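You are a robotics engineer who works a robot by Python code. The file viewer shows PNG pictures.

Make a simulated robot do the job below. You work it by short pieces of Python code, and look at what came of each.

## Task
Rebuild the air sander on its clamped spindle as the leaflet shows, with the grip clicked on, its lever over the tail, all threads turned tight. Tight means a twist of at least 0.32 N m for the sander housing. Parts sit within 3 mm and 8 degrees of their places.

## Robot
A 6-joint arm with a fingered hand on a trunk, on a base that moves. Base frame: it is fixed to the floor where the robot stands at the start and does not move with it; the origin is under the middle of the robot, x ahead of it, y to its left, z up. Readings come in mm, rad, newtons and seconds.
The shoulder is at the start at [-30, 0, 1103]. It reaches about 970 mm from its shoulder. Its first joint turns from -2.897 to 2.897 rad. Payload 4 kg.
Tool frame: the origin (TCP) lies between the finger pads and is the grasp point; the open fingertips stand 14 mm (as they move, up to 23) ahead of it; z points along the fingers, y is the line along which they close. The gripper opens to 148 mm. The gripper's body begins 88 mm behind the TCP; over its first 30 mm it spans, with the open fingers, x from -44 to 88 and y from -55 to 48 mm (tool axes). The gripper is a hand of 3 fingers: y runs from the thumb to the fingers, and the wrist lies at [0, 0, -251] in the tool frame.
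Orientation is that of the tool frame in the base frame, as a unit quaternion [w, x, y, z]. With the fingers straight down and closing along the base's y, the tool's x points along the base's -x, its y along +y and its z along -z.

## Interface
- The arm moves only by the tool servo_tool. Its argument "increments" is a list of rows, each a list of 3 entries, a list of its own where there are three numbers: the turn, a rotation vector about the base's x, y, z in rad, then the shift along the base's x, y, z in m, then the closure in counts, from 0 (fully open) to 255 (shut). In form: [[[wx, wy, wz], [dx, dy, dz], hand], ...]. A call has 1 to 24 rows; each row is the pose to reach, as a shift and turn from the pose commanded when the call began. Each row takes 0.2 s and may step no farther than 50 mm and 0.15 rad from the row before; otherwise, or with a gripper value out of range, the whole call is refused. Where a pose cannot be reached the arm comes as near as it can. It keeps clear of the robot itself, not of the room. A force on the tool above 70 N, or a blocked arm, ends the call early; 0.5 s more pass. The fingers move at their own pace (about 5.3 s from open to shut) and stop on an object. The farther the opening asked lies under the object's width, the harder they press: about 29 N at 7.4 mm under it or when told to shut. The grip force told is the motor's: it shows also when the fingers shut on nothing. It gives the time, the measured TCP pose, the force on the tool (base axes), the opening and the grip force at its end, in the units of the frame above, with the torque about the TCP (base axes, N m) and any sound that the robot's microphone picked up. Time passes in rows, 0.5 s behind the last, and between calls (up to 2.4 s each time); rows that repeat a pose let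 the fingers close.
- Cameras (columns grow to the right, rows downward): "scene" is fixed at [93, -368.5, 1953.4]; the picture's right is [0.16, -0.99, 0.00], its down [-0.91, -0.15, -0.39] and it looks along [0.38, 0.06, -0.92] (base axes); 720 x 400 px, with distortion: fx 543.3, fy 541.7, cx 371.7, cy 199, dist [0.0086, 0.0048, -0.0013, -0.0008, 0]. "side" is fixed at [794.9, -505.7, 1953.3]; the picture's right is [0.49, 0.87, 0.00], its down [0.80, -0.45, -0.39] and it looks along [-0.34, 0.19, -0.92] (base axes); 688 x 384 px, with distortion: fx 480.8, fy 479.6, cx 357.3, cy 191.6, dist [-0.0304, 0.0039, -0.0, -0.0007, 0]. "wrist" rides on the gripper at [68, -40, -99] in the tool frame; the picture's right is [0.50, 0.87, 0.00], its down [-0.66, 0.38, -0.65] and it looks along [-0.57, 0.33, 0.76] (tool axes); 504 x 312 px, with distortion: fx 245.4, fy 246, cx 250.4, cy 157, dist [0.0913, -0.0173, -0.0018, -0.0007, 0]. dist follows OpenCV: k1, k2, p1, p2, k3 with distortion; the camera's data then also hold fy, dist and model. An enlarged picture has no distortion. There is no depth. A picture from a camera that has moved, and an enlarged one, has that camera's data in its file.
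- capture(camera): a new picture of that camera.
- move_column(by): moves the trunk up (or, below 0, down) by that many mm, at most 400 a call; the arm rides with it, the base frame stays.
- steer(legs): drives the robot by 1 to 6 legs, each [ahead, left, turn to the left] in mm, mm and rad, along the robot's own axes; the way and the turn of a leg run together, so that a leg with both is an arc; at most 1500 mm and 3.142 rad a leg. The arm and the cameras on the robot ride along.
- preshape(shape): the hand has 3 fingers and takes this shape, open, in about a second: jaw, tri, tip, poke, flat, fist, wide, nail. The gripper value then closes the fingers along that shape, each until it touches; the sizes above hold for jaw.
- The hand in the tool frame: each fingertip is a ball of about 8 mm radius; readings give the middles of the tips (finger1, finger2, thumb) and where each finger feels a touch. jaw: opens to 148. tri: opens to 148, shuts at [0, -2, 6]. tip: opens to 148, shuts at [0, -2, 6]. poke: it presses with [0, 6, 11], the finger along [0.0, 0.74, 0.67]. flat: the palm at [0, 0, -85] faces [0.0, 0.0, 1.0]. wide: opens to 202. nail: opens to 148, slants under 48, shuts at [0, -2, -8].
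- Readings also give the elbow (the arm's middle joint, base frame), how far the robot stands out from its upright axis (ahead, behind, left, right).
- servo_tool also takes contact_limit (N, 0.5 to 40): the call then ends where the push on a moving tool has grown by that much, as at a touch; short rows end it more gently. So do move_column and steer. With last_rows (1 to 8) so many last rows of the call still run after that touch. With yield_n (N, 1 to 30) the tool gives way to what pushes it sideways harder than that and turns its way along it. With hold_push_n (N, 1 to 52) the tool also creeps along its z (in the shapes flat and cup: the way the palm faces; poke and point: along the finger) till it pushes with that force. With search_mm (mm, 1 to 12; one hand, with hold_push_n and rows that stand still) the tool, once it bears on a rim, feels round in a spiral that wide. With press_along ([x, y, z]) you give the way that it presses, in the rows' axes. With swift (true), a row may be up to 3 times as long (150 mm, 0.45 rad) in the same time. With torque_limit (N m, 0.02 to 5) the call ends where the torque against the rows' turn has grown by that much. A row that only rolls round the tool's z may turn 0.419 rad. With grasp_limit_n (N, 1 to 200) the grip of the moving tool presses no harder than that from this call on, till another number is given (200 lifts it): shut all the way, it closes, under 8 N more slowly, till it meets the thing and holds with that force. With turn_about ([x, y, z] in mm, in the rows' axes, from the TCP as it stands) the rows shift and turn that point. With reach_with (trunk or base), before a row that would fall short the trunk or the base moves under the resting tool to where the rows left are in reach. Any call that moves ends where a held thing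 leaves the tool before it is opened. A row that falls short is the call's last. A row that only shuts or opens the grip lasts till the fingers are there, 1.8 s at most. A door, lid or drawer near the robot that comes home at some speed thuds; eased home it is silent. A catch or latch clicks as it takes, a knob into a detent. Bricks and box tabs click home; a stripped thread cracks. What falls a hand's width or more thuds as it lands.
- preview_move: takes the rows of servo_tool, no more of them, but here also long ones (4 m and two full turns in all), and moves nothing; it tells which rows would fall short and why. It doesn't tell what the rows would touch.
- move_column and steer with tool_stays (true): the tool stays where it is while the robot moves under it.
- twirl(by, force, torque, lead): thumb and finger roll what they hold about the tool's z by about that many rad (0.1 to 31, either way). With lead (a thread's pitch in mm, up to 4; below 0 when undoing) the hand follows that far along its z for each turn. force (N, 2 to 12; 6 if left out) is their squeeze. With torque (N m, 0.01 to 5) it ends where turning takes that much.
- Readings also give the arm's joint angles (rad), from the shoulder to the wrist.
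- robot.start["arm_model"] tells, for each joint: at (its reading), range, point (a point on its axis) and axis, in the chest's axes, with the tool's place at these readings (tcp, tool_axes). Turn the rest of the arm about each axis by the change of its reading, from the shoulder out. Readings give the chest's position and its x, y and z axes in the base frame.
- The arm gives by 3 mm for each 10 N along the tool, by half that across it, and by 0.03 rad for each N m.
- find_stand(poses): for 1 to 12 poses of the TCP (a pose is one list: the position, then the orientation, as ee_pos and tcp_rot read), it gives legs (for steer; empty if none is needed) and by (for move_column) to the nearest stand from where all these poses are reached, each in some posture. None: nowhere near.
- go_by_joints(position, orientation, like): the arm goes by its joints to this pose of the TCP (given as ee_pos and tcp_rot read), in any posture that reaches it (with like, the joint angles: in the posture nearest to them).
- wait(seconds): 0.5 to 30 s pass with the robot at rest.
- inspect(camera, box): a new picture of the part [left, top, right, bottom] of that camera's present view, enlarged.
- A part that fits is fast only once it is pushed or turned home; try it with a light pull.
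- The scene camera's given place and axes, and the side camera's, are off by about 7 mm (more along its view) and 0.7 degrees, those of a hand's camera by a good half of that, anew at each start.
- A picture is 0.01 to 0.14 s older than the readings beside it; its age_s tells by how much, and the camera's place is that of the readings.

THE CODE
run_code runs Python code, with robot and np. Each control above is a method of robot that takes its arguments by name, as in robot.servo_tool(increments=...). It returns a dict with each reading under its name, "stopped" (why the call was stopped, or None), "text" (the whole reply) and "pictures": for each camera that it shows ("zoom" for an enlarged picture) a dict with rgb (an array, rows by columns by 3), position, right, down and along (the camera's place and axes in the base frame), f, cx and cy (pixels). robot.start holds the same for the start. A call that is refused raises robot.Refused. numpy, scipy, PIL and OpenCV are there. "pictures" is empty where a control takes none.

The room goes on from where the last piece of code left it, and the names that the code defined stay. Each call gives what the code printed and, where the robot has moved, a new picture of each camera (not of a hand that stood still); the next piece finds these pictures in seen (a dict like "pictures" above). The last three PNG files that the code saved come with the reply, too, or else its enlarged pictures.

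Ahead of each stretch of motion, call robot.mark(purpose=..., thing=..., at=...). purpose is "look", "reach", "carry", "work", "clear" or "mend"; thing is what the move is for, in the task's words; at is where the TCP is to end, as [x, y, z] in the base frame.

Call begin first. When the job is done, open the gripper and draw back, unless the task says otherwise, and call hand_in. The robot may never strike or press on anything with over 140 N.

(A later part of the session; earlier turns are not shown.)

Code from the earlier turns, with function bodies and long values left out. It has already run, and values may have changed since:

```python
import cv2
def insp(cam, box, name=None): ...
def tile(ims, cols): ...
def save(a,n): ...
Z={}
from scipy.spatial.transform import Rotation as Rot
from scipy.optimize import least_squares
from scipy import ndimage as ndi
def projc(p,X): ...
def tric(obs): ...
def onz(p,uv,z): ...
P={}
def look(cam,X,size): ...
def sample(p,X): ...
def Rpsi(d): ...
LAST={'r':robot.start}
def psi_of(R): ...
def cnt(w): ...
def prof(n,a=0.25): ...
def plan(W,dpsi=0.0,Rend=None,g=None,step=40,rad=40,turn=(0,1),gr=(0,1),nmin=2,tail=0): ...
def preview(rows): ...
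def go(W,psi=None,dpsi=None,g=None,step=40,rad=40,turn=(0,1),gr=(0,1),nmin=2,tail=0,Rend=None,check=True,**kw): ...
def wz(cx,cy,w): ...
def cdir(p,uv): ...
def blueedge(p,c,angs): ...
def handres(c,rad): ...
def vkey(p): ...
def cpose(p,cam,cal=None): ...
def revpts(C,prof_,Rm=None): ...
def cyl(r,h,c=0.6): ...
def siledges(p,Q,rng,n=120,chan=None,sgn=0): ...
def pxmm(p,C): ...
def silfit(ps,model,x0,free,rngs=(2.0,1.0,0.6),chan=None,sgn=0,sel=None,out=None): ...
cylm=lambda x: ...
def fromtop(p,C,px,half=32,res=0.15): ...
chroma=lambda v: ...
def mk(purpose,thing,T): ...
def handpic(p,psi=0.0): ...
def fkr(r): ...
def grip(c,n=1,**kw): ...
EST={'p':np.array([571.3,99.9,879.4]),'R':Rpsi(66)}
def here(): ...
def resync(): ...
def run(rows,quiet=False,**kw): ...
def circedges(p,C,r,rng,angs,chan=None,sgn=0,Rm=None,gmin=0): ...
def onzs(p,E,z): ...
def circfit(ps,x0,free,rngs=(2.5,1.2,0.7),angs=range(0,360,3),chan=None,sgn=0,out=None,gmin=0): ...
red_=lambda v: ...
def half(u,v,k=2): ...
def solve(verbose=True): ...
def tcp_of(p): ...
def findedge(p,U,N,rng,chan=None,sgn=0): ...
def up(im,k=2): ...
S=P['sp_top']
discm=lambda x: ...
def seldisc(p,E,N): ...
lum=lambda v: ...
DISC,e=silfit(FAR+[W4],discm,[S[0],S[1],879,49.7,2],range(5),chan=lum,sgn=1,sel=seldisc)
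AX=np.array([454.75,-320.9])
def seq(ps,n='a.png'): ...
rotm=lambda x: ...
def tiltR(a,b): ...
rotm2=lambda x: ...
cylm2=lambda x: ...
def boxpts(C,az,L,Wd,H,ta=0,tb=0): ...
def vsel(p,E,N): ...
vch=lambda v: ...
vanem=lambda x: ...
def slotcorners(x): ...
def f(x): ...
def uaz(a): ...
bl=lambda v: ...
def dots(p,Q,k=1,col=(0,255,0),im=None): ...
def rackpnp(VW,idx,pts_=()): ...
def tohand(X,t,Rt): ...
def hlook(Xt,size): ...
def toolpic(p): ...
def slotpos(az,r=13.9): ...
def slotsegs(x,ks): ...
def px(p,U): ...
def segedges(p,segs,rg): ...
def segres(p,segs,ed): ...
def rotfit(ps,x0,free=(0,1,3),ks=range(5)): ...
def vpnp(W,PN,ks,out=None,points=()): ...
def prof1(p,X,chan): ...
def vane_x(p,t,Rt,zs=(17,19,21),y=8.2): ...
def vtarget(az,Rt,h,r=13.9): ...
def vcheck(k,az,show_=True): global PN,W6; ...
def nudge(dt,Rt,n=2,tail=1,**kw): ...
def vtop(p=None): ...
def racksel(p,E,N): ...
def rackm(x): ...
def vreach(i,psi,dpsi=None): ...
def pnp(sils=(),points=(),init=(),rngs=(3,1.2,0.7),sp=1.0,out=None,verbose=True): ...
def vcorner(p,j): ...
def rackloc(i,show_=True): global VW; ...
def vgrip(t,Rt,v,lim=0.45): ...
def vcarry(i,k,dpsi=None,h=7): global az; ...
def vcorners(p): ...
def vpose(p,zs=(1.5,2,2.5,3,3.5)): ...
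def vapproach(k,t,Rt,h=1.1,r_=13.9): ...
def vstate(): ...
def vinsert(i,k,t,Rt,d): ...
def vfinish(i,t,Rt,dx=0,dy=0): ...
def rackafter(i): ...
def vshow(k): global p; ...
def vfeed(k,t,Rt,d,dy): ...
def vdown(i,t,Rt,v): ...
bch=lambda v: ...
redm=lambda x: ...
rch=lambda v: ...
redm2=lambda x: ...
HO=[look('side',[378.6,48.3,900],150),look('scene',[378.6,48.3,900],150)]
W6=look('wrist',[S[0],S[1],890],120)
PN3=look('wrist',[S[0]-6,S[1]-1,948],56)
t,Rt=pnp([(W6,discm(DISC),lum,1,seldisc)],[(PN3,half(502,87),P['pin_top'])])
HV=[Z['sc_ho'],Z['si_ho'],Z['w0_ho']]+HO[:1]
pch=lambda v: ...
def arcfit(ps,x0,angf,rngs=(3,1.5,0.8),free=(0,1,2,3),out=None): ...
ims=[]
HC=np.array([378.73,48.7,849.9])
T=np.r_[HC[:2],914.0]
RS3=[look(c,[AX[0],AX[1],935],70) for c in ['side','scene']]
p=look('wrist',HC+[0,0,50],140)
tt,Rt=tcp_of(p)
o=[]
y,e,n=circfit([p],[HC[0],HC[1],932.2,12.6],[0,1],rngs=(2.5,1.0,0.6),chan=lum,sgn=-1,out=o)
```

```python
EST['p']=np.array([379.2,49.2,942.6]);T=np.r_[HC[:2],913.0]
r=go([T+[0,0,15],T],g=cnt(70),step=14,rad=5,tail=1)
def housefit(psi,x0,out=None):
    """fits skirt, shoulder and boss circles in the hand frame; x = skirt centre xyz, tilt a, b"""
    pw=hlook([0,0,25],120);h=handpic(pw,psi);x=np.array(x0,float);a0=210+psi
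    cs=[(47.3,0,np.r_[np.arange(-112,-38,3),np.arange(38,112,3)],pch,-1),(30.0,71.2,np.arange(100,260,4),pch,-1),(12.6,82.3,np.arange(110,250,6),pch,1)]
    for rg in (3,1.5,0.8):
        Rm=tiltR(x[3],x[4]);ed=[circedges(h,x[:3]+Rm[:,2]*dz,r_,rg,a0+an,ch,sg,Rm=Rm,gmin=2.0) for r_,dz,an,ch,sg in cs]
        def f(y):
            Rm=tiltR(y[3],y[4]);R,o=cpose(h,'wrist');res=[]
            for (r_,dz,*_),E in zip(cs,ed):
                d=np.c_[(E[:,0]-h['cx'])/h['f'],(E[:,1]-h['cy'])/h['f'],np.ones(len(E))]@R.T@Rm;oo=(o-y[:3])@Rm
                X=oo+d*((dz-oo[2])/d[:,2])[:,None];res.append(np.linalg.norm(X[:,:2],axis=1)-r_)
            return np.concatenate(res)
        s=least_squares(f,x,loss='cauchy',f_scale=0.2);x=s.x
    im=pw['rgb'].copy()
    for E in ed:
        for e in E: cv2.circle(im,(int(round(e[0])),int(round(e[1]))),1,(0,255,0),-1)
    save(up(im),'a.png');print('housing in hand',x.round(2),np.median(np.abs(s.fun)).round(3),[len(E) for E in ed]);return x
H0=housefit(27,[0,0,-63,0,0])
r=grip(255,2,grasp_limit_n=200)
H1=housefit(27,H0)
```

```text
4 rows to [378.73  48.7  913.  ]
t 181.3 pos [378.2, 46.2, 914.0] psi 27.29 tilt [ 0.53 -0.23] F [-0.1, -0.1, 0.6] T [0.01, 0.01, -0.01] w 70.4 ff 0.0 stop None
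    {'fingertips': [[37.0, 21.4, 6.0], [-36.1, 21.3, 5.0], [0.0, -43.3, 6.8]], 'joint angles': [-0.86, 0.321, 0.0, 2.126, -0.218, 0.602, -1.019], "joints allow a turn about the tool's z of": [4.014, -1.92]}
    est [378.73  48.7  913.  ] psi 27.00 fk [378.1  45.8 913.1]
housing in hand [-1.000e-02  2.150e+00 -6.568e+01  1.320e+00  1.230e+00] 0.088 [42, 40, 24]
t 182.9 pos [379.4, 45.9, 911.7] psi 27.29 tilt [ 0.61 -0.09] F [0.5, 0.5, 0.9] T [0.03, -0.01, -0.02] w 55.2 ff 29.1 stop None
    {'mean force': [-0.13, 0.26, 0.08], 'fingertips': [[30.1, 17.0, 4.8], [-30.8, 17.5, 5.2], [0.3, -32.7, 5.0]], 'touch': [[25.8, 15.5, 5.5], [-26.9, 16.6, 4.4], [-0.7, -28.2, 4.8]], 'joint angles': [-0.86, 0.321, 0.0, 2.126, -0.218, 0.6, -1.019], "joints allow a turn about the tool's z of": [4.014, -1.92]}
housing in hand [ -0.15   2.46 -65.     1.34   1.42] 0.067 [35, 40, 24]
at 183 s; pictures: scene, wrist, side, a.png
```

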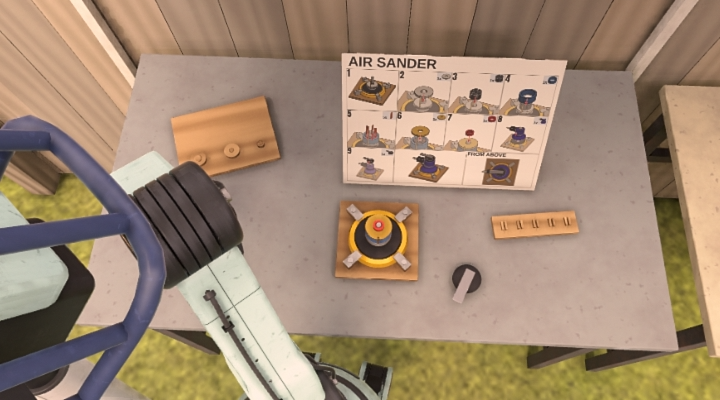

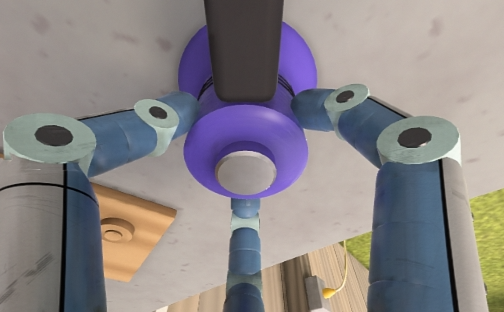

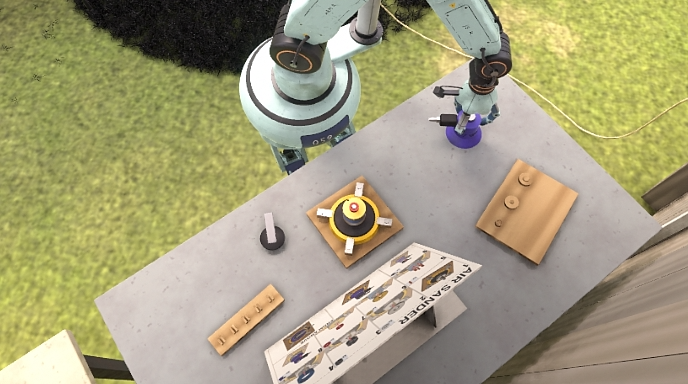

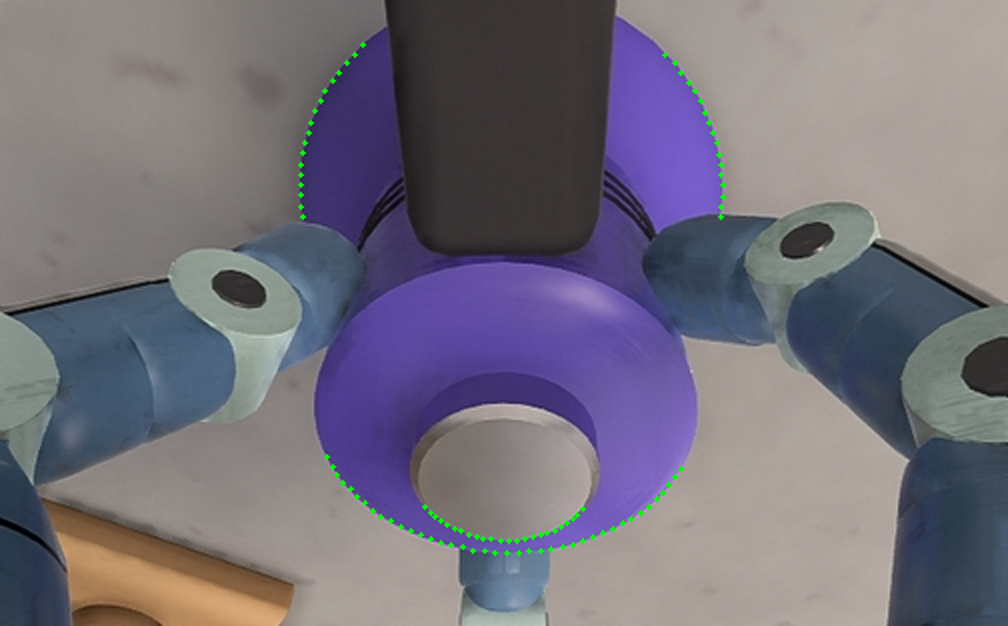

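```python
EST['p']=np.array([378.9,47.2,913.1]);t=EST['p']
def Rz(d): return Rot.from_euler('z',d,degrees=True).as_matrix()
PS=60
off=Rpsi(PS)@np.array([-0.45,1.5,0]);T=np.r_[AX-off[:2],1009]
mk('carry','sander housing',T)
r=go([[t[0]+2,t[1]-2,975],[470,-140,1045],[T[0],T[1],1045],T],psi=PS,step=35,rad=30,turn=(0.1,0.85),tail=3)
def skirt(z0,show_=True):
    HS=[look(c,[AX[0],AX[1],z0],125) for c in ['side','scene']];x=np.r_[AX,z0,47.3]
    for rg in (4,2,0.8):
        ed=[]
        for p in HS:
            E=circedges(p,x[:3],x[3],rg,np.arange(0,360,2),pch,-1,gmin=3);c=projc(p,x[:3]);N=(E-c)/np.linalg.norm(E-c,axis=1)[:,None]
            b=px(p,E-3*N);a=px(p,E+3*N);m=(b[:,2]>1.7*b[:,1])&(b[:,0]>b[:,1])&((a[:,2]<0.75*a[:,0])|(a.max(1)<95)&(a[:,2]<a[:,0]+8));ed.append(E[m])
        f=lambda y:np.r_[np.concatenate([np.linalg.norm(onzs(p,E,y[2])[:,:2]-y[:2],axis=1)-47.3 for p,E in zip(HS,ed)]),(y[2]-z0)*0.3]
        s=least_squares(f,x[:3],loss='cauchy',f_scale=0.3);x[:3]=s.x
    ims=[]
    for p,E in zip(HS,ed):
        im=p['rgb'].copy()
        for e in E: cv2.circle(im,(int(round(e[0])),int(round(e[1]))),1,(0,255,0),-1)
        ims.append(im)
    save(tile(ims,2),'b.png');print('skirt',x.round(2),np.median(np.abs(s.fun)).round(3),[len(E) for E in ed]);return x
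SK=skirt(1009-62.7)
H2=housefit(27,H1)
```

```text
21 rows to [ 455.82 -322.04 1009.  ]
t 187.2 pos [454.6, -320.8, 1010.2] psi 60.00 tilt [ 0.16 -0.04] F [0.3, 0.3, -2.3] T [0.02, 0.0, -0.05] w 55.2 ff 28.7 stop None
    {'mean force': [-0.23, -0.16, -1.71], 'fingertips': [[30.1, 17.0, 4.8], [-30.7, 19.0, 4.9], [0.3, -32.7, 5.0]], 'touch': [[25.8, 17.2, 4.6], [-26.2, 17.0, 4.9], [-1.5, -28.2, 5.7]], 'joint angles': [0.182, -0.024, 0.0, 2.199, 0.04, 0.815, -2.833], "joints allow a turn about the tool's z of": [5.76, -0.175]}
    est [ 455.82 -322.04 1009.  ] psi 60.00 fk [ 455.  -321.3 1009.9]
skirt [ 454.63 -318.36  945.44   47.3 ] 0.076 [107, 78]
housing in hand [  0.     2.34 -65.1    1.14   2.02] 0.099 [35, 40, 24]
at 187 s; pictures: scene, wrist, side, b.png, a.png
```

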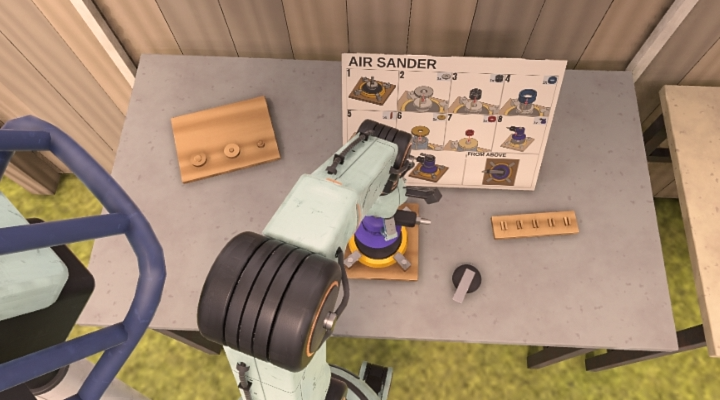

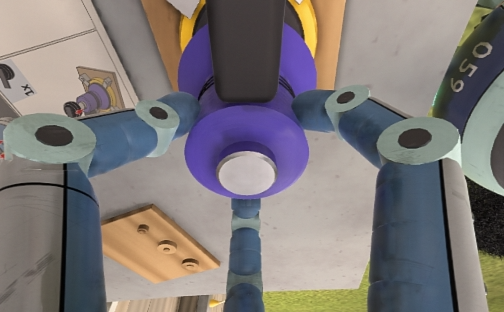

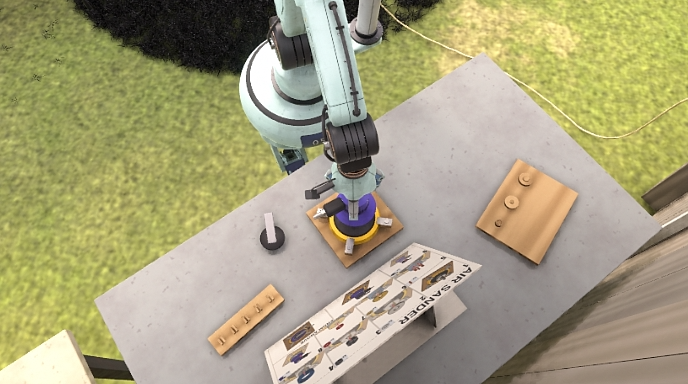

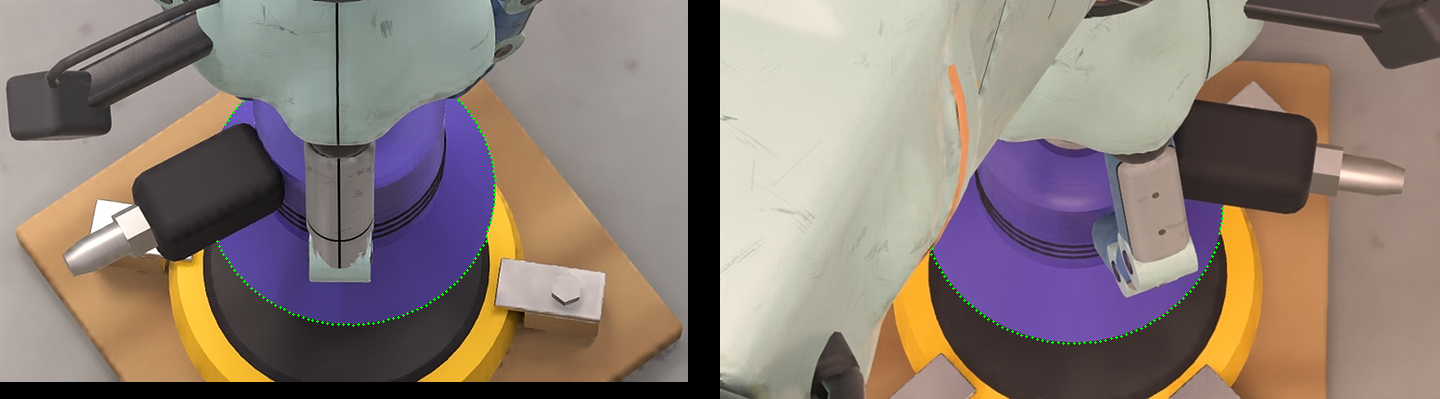

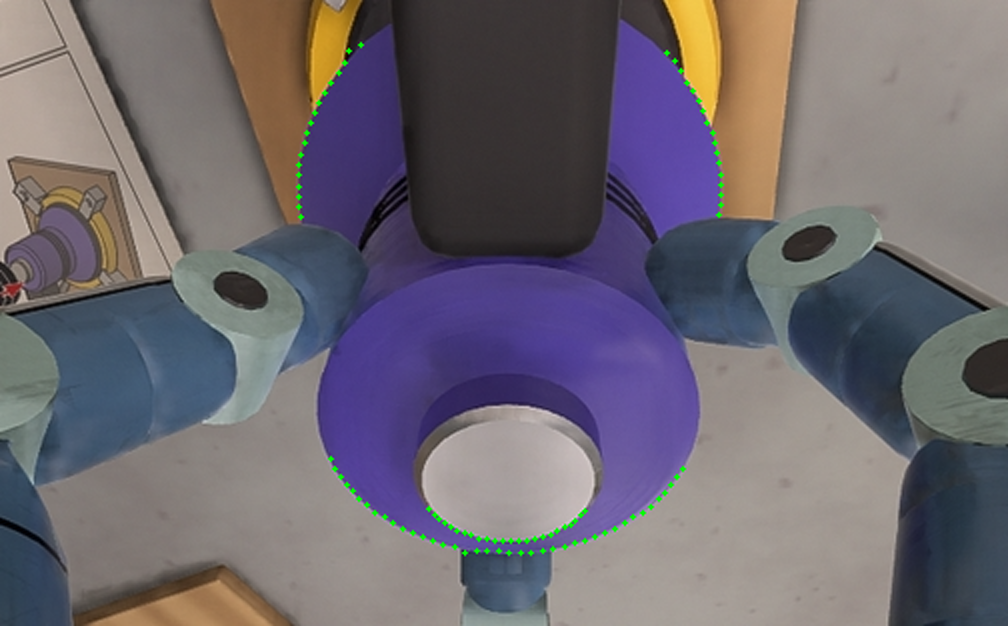

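```python
def ringfit(ps,C,dz,r_,free,rng=1.2):
    # dark ring lines on the body
    x=np.r_[C[:2],C[2]+dz,r_];ed=[]
    for p in ps:
        o=cpose(p,p['cam'])[1];a0=np.degrees(np.arctan2(o[1]-x[1],o[0]-x[0]));E=[]
        for a in a0+np.arange(-70,70,3):
            zz=np.arange(-rng*2,rng*2,0.05);X=x[:3]+r_*uaz(a)+zz[:,None]*[0,0,1];v=sample(p,X)
            if np.isnan(v).any(): continue
            b=ndi.gaussian_filter1d(v[:,2],6);i=b.argmin()
            if 5<i<len(zz)-6 and b[0]>b[i]+18 and b[-1]>b[i]+18 and v[0,2]>1.6*v[0,1] and v[-1,2]>1.6*v[-1,1]: E.append(projc(p,X[i]))
        ed.append(np.array(E).reshape(-1,2))
    def f(y):
        xx=x.copy();xx[free]=y
        return np.concatenate([np.linalg.norm(onzs(p,E,xx[2])[:,:2]-xx[:2],axis=1)-xx[3] for p,E in zip(ps,ed)])
    s=least_squares(f,x[free],loss='cauchy',f_scale=0.2);x[free]=s.x;return x,[len(E) for E in ed]
p=Z['si_ho'];o_=cpose(p,'side')[1];a0=np.degrees(np.arctan2(o_[1]-HC[1],o_[0]-HC[0]));zz=np.arange(18,50,0.25)
b=sample(p,HC+30.2*uaz(a0)+zz[:,None]*[0,0,1])[:,2];from scipy.signal import find_peaks
RZ=zz[find_peaks(-ndi.gaussian_filter1d(b,1),prominence=15)[0]];print(RZ)
HS=[look(c,[AX[0],AX[1],960],125) for c in ['side','scene']]
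for dz in RZ:
    a=ringfit(HV[:2],HC,dz,30.2,[0,1,2]);b=ringfit(HS,SK[:3],dz,30.2,[0,1,2]);print(dz,(a[0][:3]-HC).round(2),a[1],(b[0][:3]-SK[:3]).round(2),b[1])
HS0=[look(c,[AX[0],AX[1],1009-62.7],125) for c in ['side','scene']]
X=tric([(HS0[0],(68,265)),(HS0[1],(683,181))]);print(X,X[0]-SK[:3],np.linalg.norm((X[0]-SK[:3])[:2]))
save(HS[0]['rgb'],'a.png')
```

```text
[30.5 35.5 40.5]
30.5 [-0.05  0.12 30.25] [19, 39] [ 0.   0.  30.5] [0, 0]
35.5 [-3.000e-02  1.200e-01  3.525e+01] [15, 34] [ 0.   0.  35.5] [0, 0]
40.5 [-0.05  0.13 40.28] [15, 34] [ 0.   0.  40.5] [0, 0]
(array([ 455.02221395, -417.10459486, 1005.60041838]), array([0.20892592, 0.20892592])) [  0.39191993 -98.74017187  60.15965   ] 98.74094967620768
at 187 s; pictures: a.png
```

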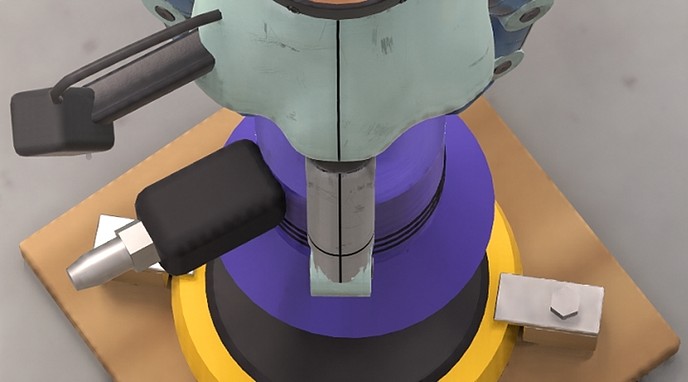

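```python
EST['p']=np.array([455.0,-320.6,1010.0]);t=EST['p']
T=np.array([t[0]+0.05,t[1]-2.8,944.0]);Rn=Rot.from_euler('x',0.5,degrees=True).as_matrix()@EST['R']
mk('carry','sander housing',[T[0],T[1],950])
r=go([[T[0],T[1],t[2]-2.5],T],Rend=Rn,step=4.8,rad=1.5,turn=(0,0.06),tail=2,contact_limit=6)
SK=skirt(EST['p'][2]-63.5);H3=housefit(27,H2)
```

```text
21 rows to [ 455.05 -323.4   944.  ]
t 191.0 pos [455.6, -323.9, 952.4] psi 60.16 tilt [0.07 0.57] F [0.3, -0.2, -1.3] T [0.01, 0.05, -0.01] w 55.3 ff 28.9 stop stopped in row 17: the force on the tool changed by as much as was asked; the commanded pose now lies on the row's line, as far along as the tool got
    {'fingertips': [[29.0, 18.5, 5.5], [-30.7, 19.0, 4.9], [0.3, -32.7, 5.0]], 'touch': [[25.0, 16.1, 5.1], [-27.4, 16.6, 4.8], [-1.5, -26.7, 4.3]], 'joint angles': [0.192, 0.093, 0.0, 2.255, 0.065, 0.648, -2.866], "joints allow a turn about the tool's z of": [5.76, 0.0], 'stopped in row 17': "the force on the tool changed by as much as was asked; the commanded pose now lies on the row's line, as far along as the tool got"}
    est [ 455.13 -324.08  952.89] psi 60.01 fk [ 455.3 -324.3  953. ]
skirt [ 454.7  -320.99  887.67   47.3 ] 0.124 [94, 57]
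housing in hand [ -0.68   1.83 -64.29   1.45   2.11] 0.096 [34, 40, 24]
at 191 s; pictures: scene, wrist, side, b.png, a.png
```

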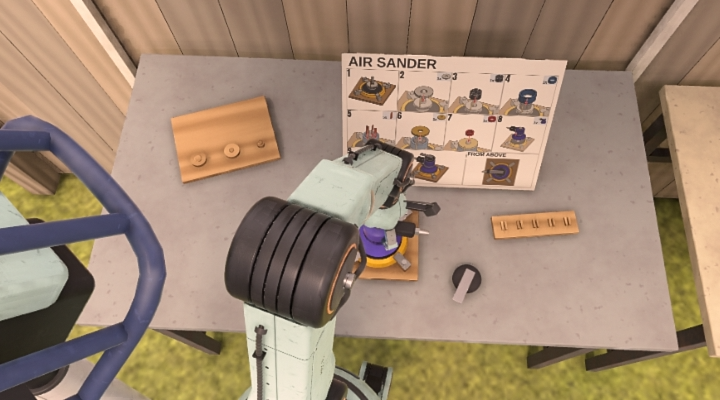

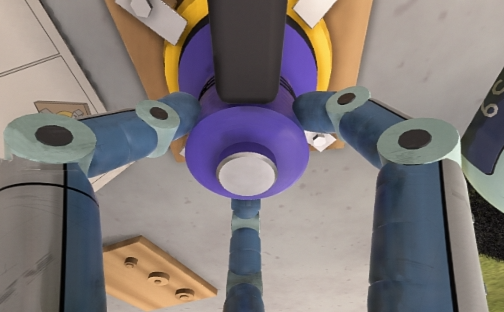

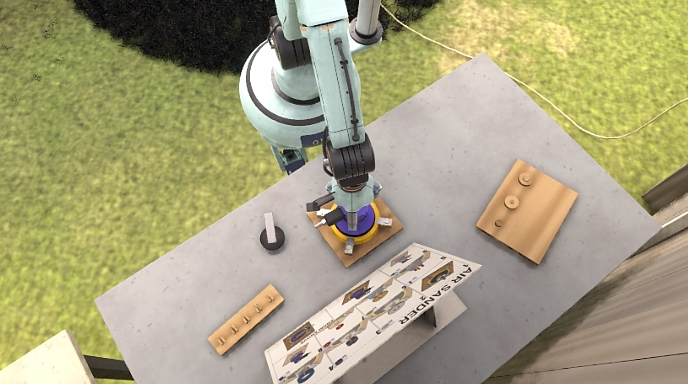

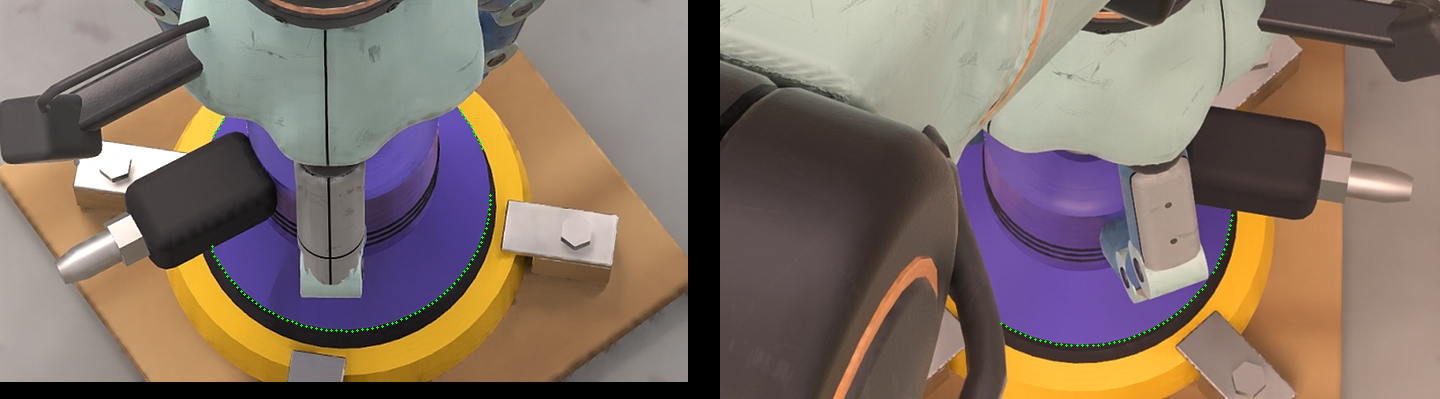

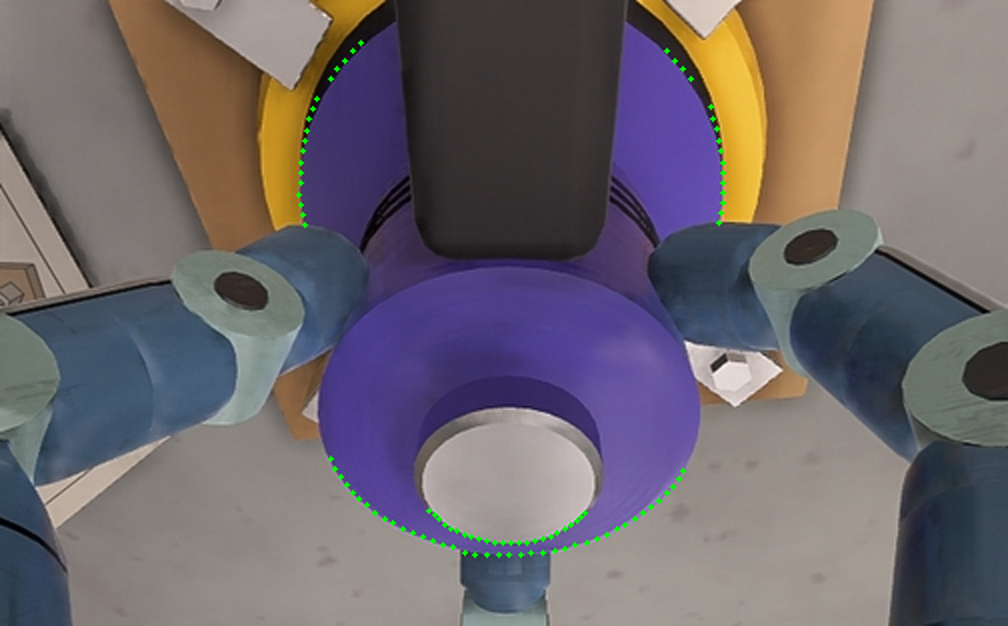

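```python
a=look('side',[AX[0],AX[1],910],220);b=look('scene',[AX[0],AX[1],910],220)
w=robot.capture(camera='wrist')['pictures']['wrist']
save(tile([a['rgb'],b['rgb']],2),'a.png')
s1=robot.capture(camera='scene')['pictures']['scene'];s2=robot.capture(camera='side')['pictures']['side']
save(tile([s1['rgb'],s2['rgb'],w['rgb']],2),'b.png')
print([k for k in Z.keys()])
```

```text
['sc_sp', 'si_sp', 'sc_tr', 'si_tr', 'sc_va', 'si_va', 'sc_ho', 'si_ho', 'sc_gr', 'si_gr', 'w0_sp', 'w0_tr', 'w0_ho', 'w0_gr', 'sc_h', 'si_h', 'si_body', 'sc_body', 'w0_body']
at 191 s; pictures: a.png, b.png
```

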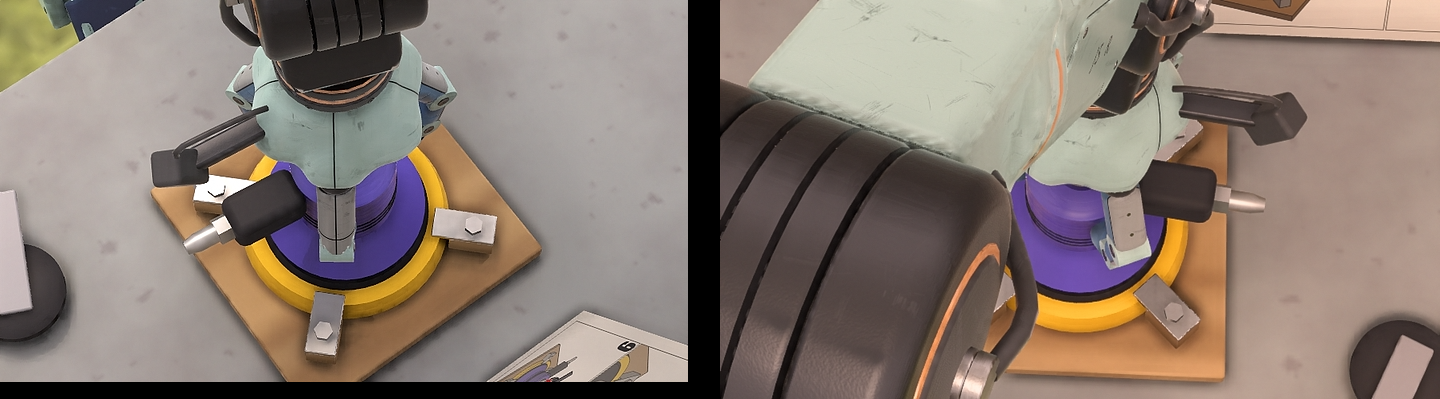

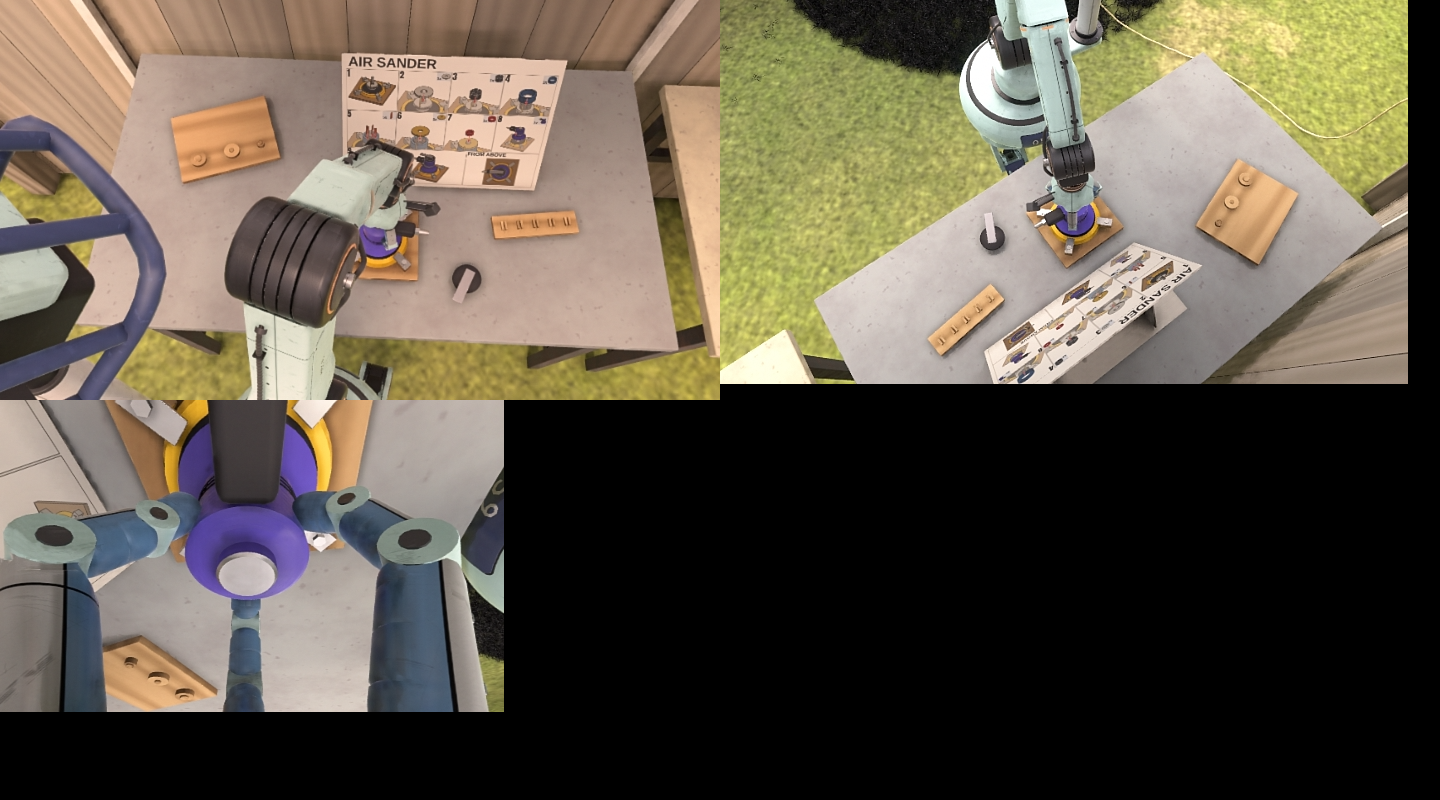

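```python
a=insp('scene',[480,110,560,154]);b=insp('scene',[400,145,480,189]);c=insp('scene',[460,148,540,192])
save(tile([a['rgb'],b['rgb'],c['rgb']],2),'a.png')
tips=np.array(LAST['r']['fingertips']);
from scipy.optimize import least_squares
s=least_squares(lambda y:np.linalg.norm(tips[:,:2]-y[:2],axis=1)-y[2],[0,0,35]);print(s.x, EST['p']+EST['R']@np.r_[s.x[:2],5])
```

```text
[-0.99305973  1.66866825 34.39298418] [ 454.18286339 -322.33273182  947.90234124]
at 191 s; pictures: a.png
```

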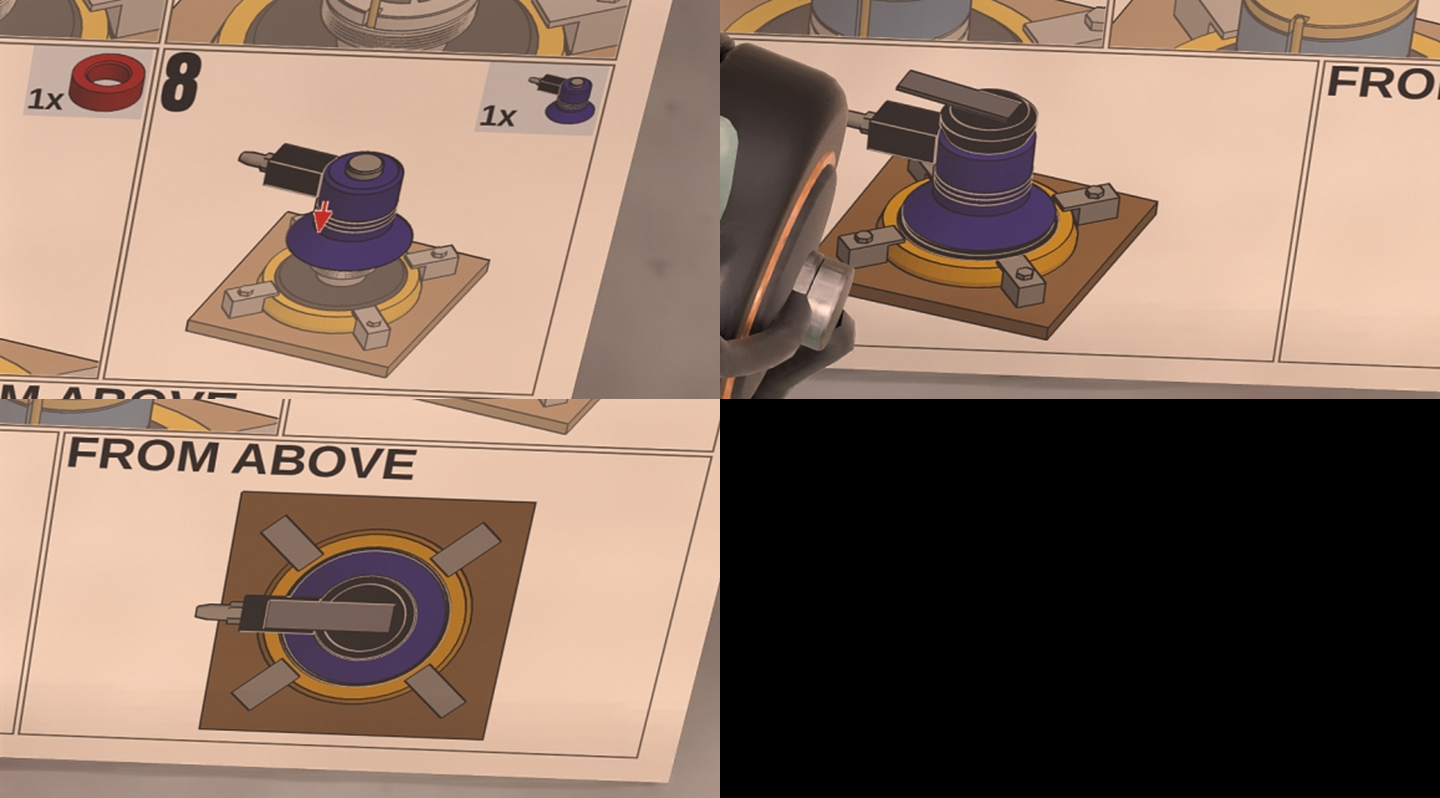

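```python
CT=EST['R'].T@np.array([-0.6,2.0,0.0])   # housing axis in tool axes
def screw(deg,rate=0.145,push=5,tl=0.3,tail=0):
    p0,Rc=here(); off=Rc@CT; off[2]=0
    n=int(np.ceil(abs(np.radians(deg))/rate)); assert n+tail<=24
    rows=[]
    for i in range(1,n+1):
        R_=Rot.from_euler('z',-deg*i/n,degrees=True)
        rows.append((R_,off-R_.apply(off),255))
    rows+=[rows[-1]]*tail
    t=preview(rows)
    if not t.startswith('every row'): raise RuntimeError(t)
    kw=dict(torque_limit=tl)
    if push: kw.update(hold_push_n=push,press_along=[0,0,-1])
    r=run(rows,**kw)
    EST['p'][2]=r['ee_pos'][2]
    print(r['text'].split('chest axes')[1].split('\n',1)[1])
    return r
mk('work','sander housing',[AX[0],AX[1],951])
r=screw(160)
x=skirt(888)
```

```text
t 195.5 pos [452.2, -321.7, 952.1] psi -99.98 tilt [-0.14 -0.72] F [-3.1, -1.0, 2.9] T [0.02, -0.02, 0.09] w 55.3 ff 29.1 stop None
    {'fingertips': [[29.0, 18.5, 5.5], [-30.7, 19.0, 4.9], [0.3, -32.7, 5.0]], 'touch': [[24.4, 15.7, 6.2], [-26.7, 17.2, 5.5], [-0.7, -28.2, 5.2]], 'joint angles': [0.166, 0.087, 0.0, 2.265, 0.019, 0.641, -0.014], "joints allow a turn about the tool's z of": [2.967, -2.967]}
    est [ 453.28 -320.4   952.89] psi -99.99 fk [ 452.8 -320.9  952.7]
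Traceback (most recent call last):
  File "code103", line 19, in <module>
    r=screw(160)
  File "code103", line 16, in screw
    print(r['text'].split('chest axes')[1].split('\n',1)[1])
          ~~~~~~~~~~~~~~~~~~~~~~~~~~~~~~~~~~~~~~~~~~~~~~^^^
IndexError: list index out of range
at 196 s; pictures: scene, wrist, side
```

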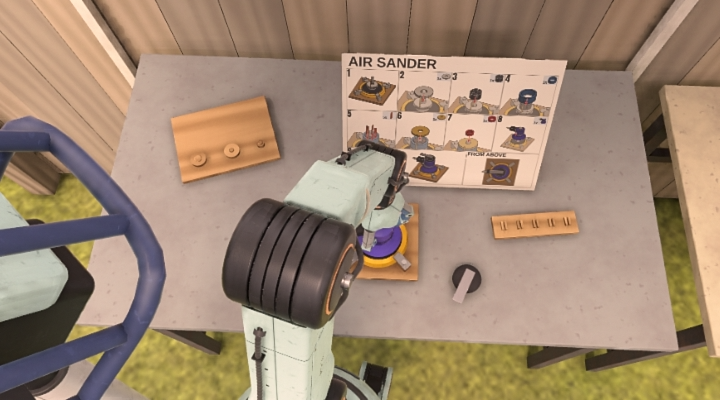

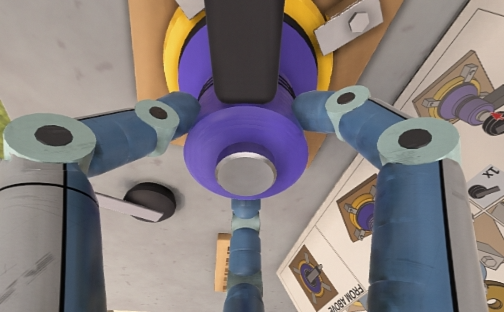

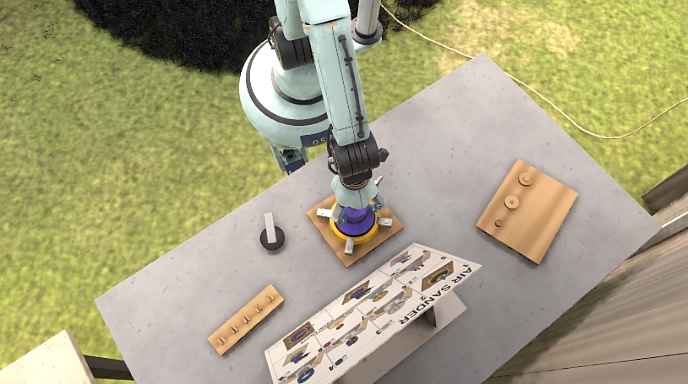

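```python
print(LAST['r']['text'])
x=skirt(888)
```

```text
time: 195.5
ee_pos: [452.2, -321.7, 952.1]
tcp_rot: [0.004, 0.766, 0.643, -0.005]
force: [-3.1, -1.0, 2.9]
wrist_torque: [0.02, -0.02, 0.09]
grip_width: 55.3
finger_force: 29.1
shape: jaw
fingertips: [[29.0, 18.5, 5.5], [-30.7, 19.0, 4.9], [0.3, -32.7, 5.0]]
touch: [[24.4, 15.7, 6.2], [-26.7, 17.2, 5.5], [-0.7, -28.2, 5.2]]
joint angles: [0.166, 0.087, 0.0, 2.265, 0.019, 0.641, -0.014]
elbow: [221.7, -273.4, 1457.3]
joints allow a turn about the tool's z of: [2.967, -2.967]
trunk travel left (down, up): [-254.0, 62.0]
robot x, y, heading: [126.6, -257.1, -0.006]
stands out: [380.0, 291.0, 355.0, 260.0]
chest position: [67.1, -258.1, 1107.1]
chest axes: [[0.9886, -0.0075, -0.1505], [0.0076, 1.0, 0.0001], [0.1505, -0.0012, 0.9886]]
skirt [ 454.81 -321.14  887.34   47.3 ] 0.108 [80, 73]
at 196 s; pictures: b.png
```

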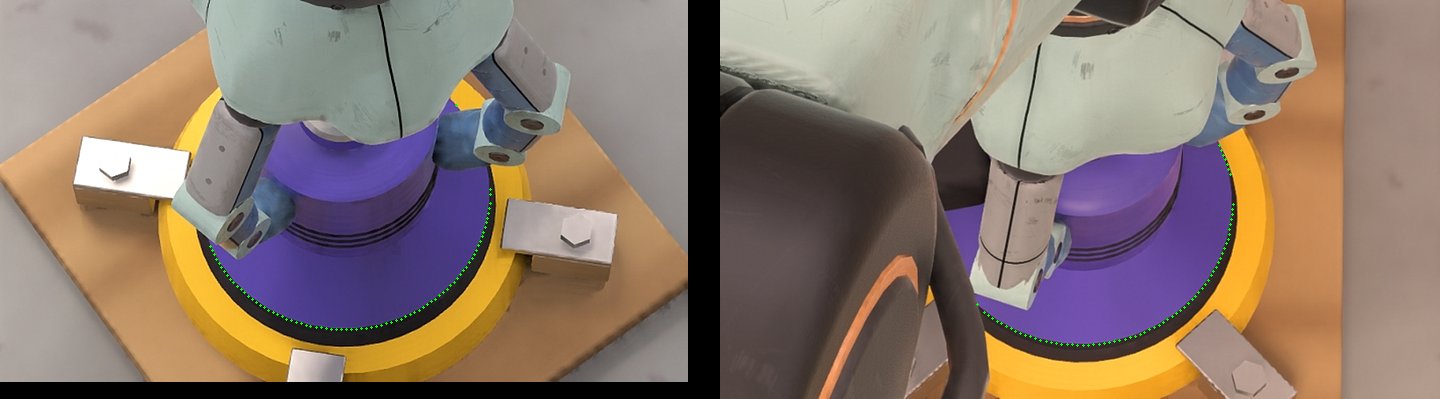

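```python
def screw(deg,rate=0.145,push=5,tl=0.3,tail=0):
    p0,Rc=here(); off=Rc@CT; off[2]=0
    n=int(np.ceil(abs(np.radians(deg))/rate)); assert n+tail<=24
    rows=[]
    for i in range(1,n+1):
        R_=Rot.from_euler('z',-deg*i/n,degrees=True)
        rows.append((R_,off-R_.apply(off),255))
    rows+=[rows[-1]]*tail
    t=preview(rows)
    if not t.startswith('every row'): raise RuntimeError(t)
    kw=dict(torque_limit=tl)
    if push: kw.update(hold_push_n=push,press_along=[0,0,-1])
    r=run(rows,**kw)
    EST['p'][2]=(r['ee_pos'][2]+fkr(r)[2])/2
    if r['stopped']: print(r['text'][-400:])
    return r
mk('work','sander housing',[456,-324,950])
r=screw(165)
x=skirt(887)
```

```text
t 200.0 pos [457.5, -323.7, 951.5] psi 94.94 tilt [-0.11  0.73] F [-2.1, 1.4, 3.2] T [-0.05, -0.01, 0.12] w 54.9 ff 29.0 stop None
    {'fingertips': [[29.0, 18.5, 5.5], [-30.7, 19.0, 4.9], [0.3, -32.7, 5.0]], 'touch': [[24.9, 15.8, 5.6], [-27.3, 17.0, 4.7], [-1.2, -27.5, 4.6]], 'joint angles': [0.19, 0.101, 0.0, 2.25, 0.066, 0.649, 2.808], "joints allow a turn about the tool's z of": [0.175, -5.76]}
    est [ 456.17 -323.37  952.1 ] psi 95.01 fk [ 456.4 -323.5  951.3]
skirt [ 454.72 -320.98  886.78   47.3 ] 0.105 [53, 51]
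at 200 s; pictures: scene, wrist, side, b.png
```

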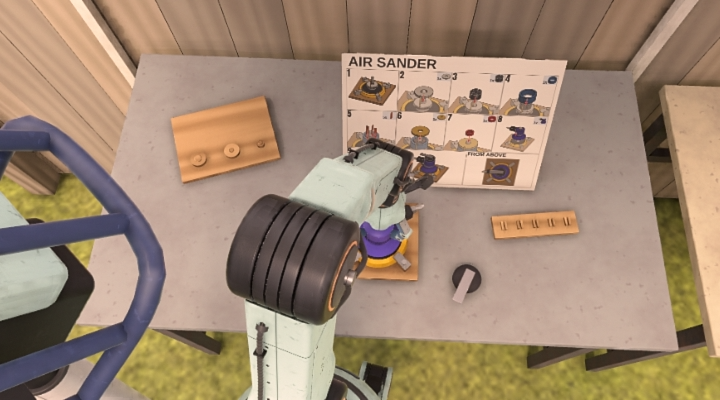

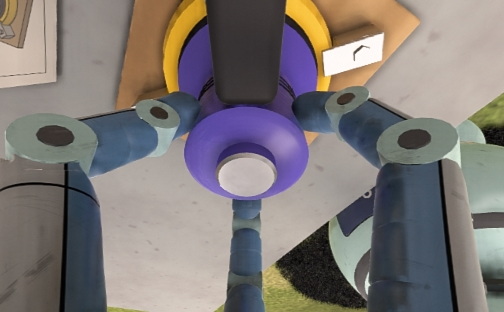

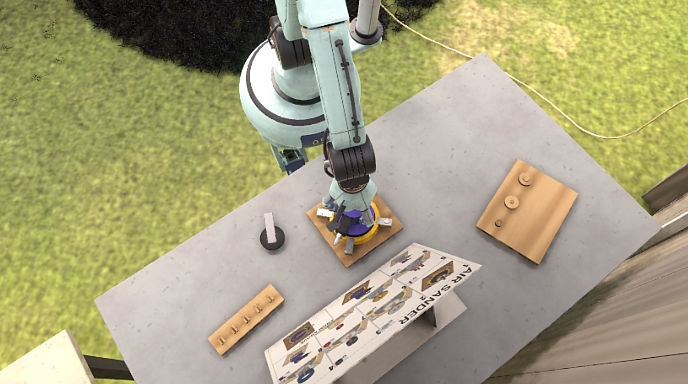

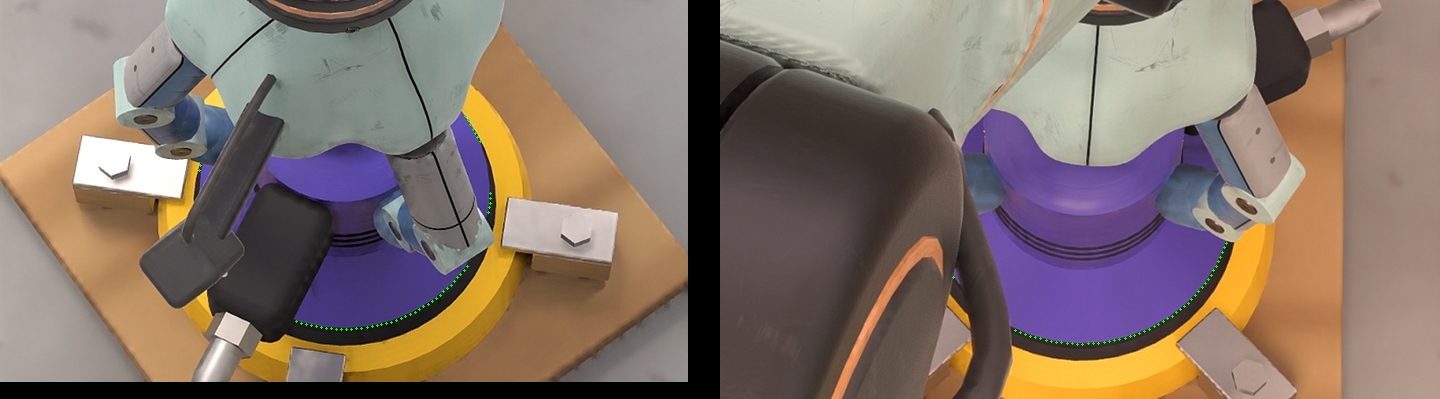

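```python
CE=np.array([454.4,-322.0])
PSI={'v':-265.0}
def regrip(back,zlift,zgrip,wopen=72,glim=14):
    p0,Rc=here(); g=cnt(wopen)
    psi1=PSI['v']+back
    fix=Rot.from_matrix(Rpsi(psi_of(Rc))@Rc.T)   # straighten
    a=np.radians(back)
    rows=[(Rot.identity(),np.zeros(3),g)]
    up_=np.r_[CE,zlift]-p0; dn=np.r_[CE,zgrip]-p0
    Zr=lambda t:Rot.from_euler('z',t)
    rows.append((Zr(0.03)*Rot.from_rotvec(fix.as_rotvec()*0.4),up_*0.35,g))
    rows.append((Zr(0.11)*Rot.from_rotvec(fix.as_rotvec()*0.8),up_*0.8,g))
    rows.append((Zr(0.25)*fix,up_,g))
    mid=a-0.25-0.22; w_=np.r_[0.65,np.ones(int(np.ceil(mid/0.40-1.3))),0.65]; w_=np.cumsum(w_)/w_.sum()
    for k in w_: rows.append((Zr(0.25+mid*k)*fix,up_,g))
    rows.append((Zr(a-0.075)*fix,up_+(dn-up_)*0.15,g))
    rows.append((Zr(a-0.01)*fix,up_+(dn-up_)*0.6,g))
    rows.append((Zr(a)*fix,dn,g))
    rows.append((Zr(a)*fix,dn,g))
    rows.append((Zr(a)*fix,dn,255))
    assert len(rows)<=24
    t=preview(rows)
    if not t.startswith('every row'): raise RuntimeError(t)
    mk('reach','sander housing',[CE[0],CE[1],zgrip])
    r=run(rows,grasp_limit_n=glim); PSI['v']=psi1
    return r
print(EST['p'])
r=regrip(252,978,956)
```

```text
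[ 456.16764561 -323.36950802  951.41152524]
t 206.9 pos [455.8, -323.2, 954.0] psi -12.74 tilt [0.24 0.09] F [-0.2, -0.8, -0.4] T [-0.08, -0.02, -0.01] w 53.4 ff 14.0 stop None
    {'mean force': [-0.05, -0.25, 0.14], 'fingertips': [[31.4, 17.3, 6.0], [-29.6, 17.4, 5.6], [0.5, -34.5, 6.0]], 'touch': [[25.7, 15.2, 5.6], [-25.1, 15.0, 6.3], [-0.9, -29.7, 6.3]], 'joint angles': [0.182, 0.086, 0.0, 2.262, 0.047, 0.642, -1.573], "joints allow a turn about the tool's z of": [4.538, -1.396]}
    est [ 454.4 -322.   956. ] psi -12.99 fk [ 454.3 -323.1  953.7]
at 207 s; pictures: scene, wrist, side
```

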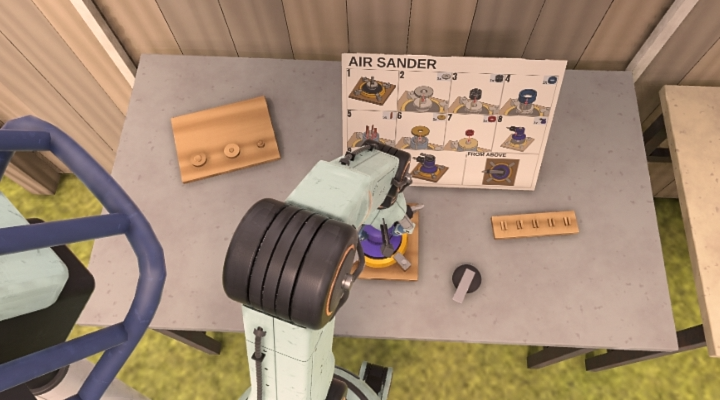

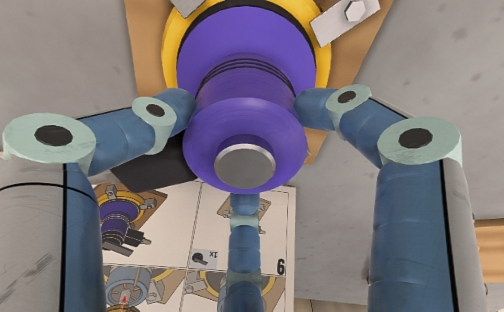

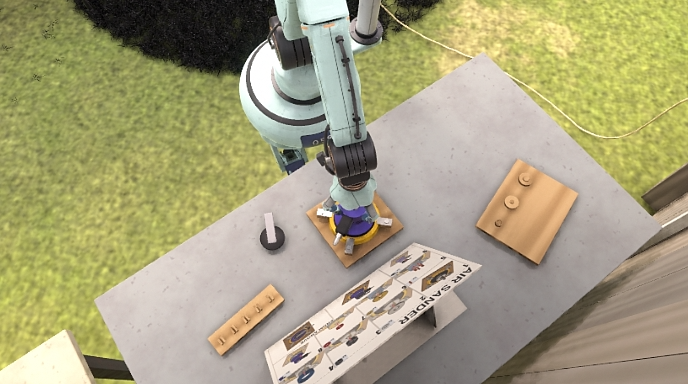

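```python
EST['p'][2]=954.0
x=skirt(887)
CT=np.zeros(3)
W_a=robot.capture(camera='wrist')['pictures']['wrist']
mk('work','sander housing',[CE[0],CE[1],952.5])
r=screw(258,rate=0.19,push=3,tl=0.27)
PSI['v']=PSI['v']-258 if not r['stopped'] else None
x=skirt(886)
```

```text
skirt [ 454.7  -321.24  886.96   47.3 ] 0.132 [64, 48]
t 212.2 pos [453.5, -322.9, 952.7] psi 88.70 tilt [0.17 0.32] F [-0.3, 3.7, 2.9] T [0.0, -0.02, 0.03] w 53.4 ff 14.1 stop None
    {'fingertips': [[30.3, 16.5, 6.4], [-30.1, 17.8, 5.7], [0.5, -34.5, 6.0]], 'touch': [[25.5, 14.6, 5.8], [-26.1, 15.4, 6.5], [0.2, -29.1, 5.4]], 'joint angles': [0.185, 0.091, 0.0, 2.262, 0.058, 0.641, 2.925], "joints allow a turn about the tool's z of": [0.0, -5.934]}
    est [ 454.4 -322.   954. ] psi 89.01 fk [ 454.3 -321.8  952.2]
skirt [ 454.68 -321.    885.51   47.3 ] 0.099 [74, 52]
at 212 s; pictures: scene, wrist, side, b.png
```

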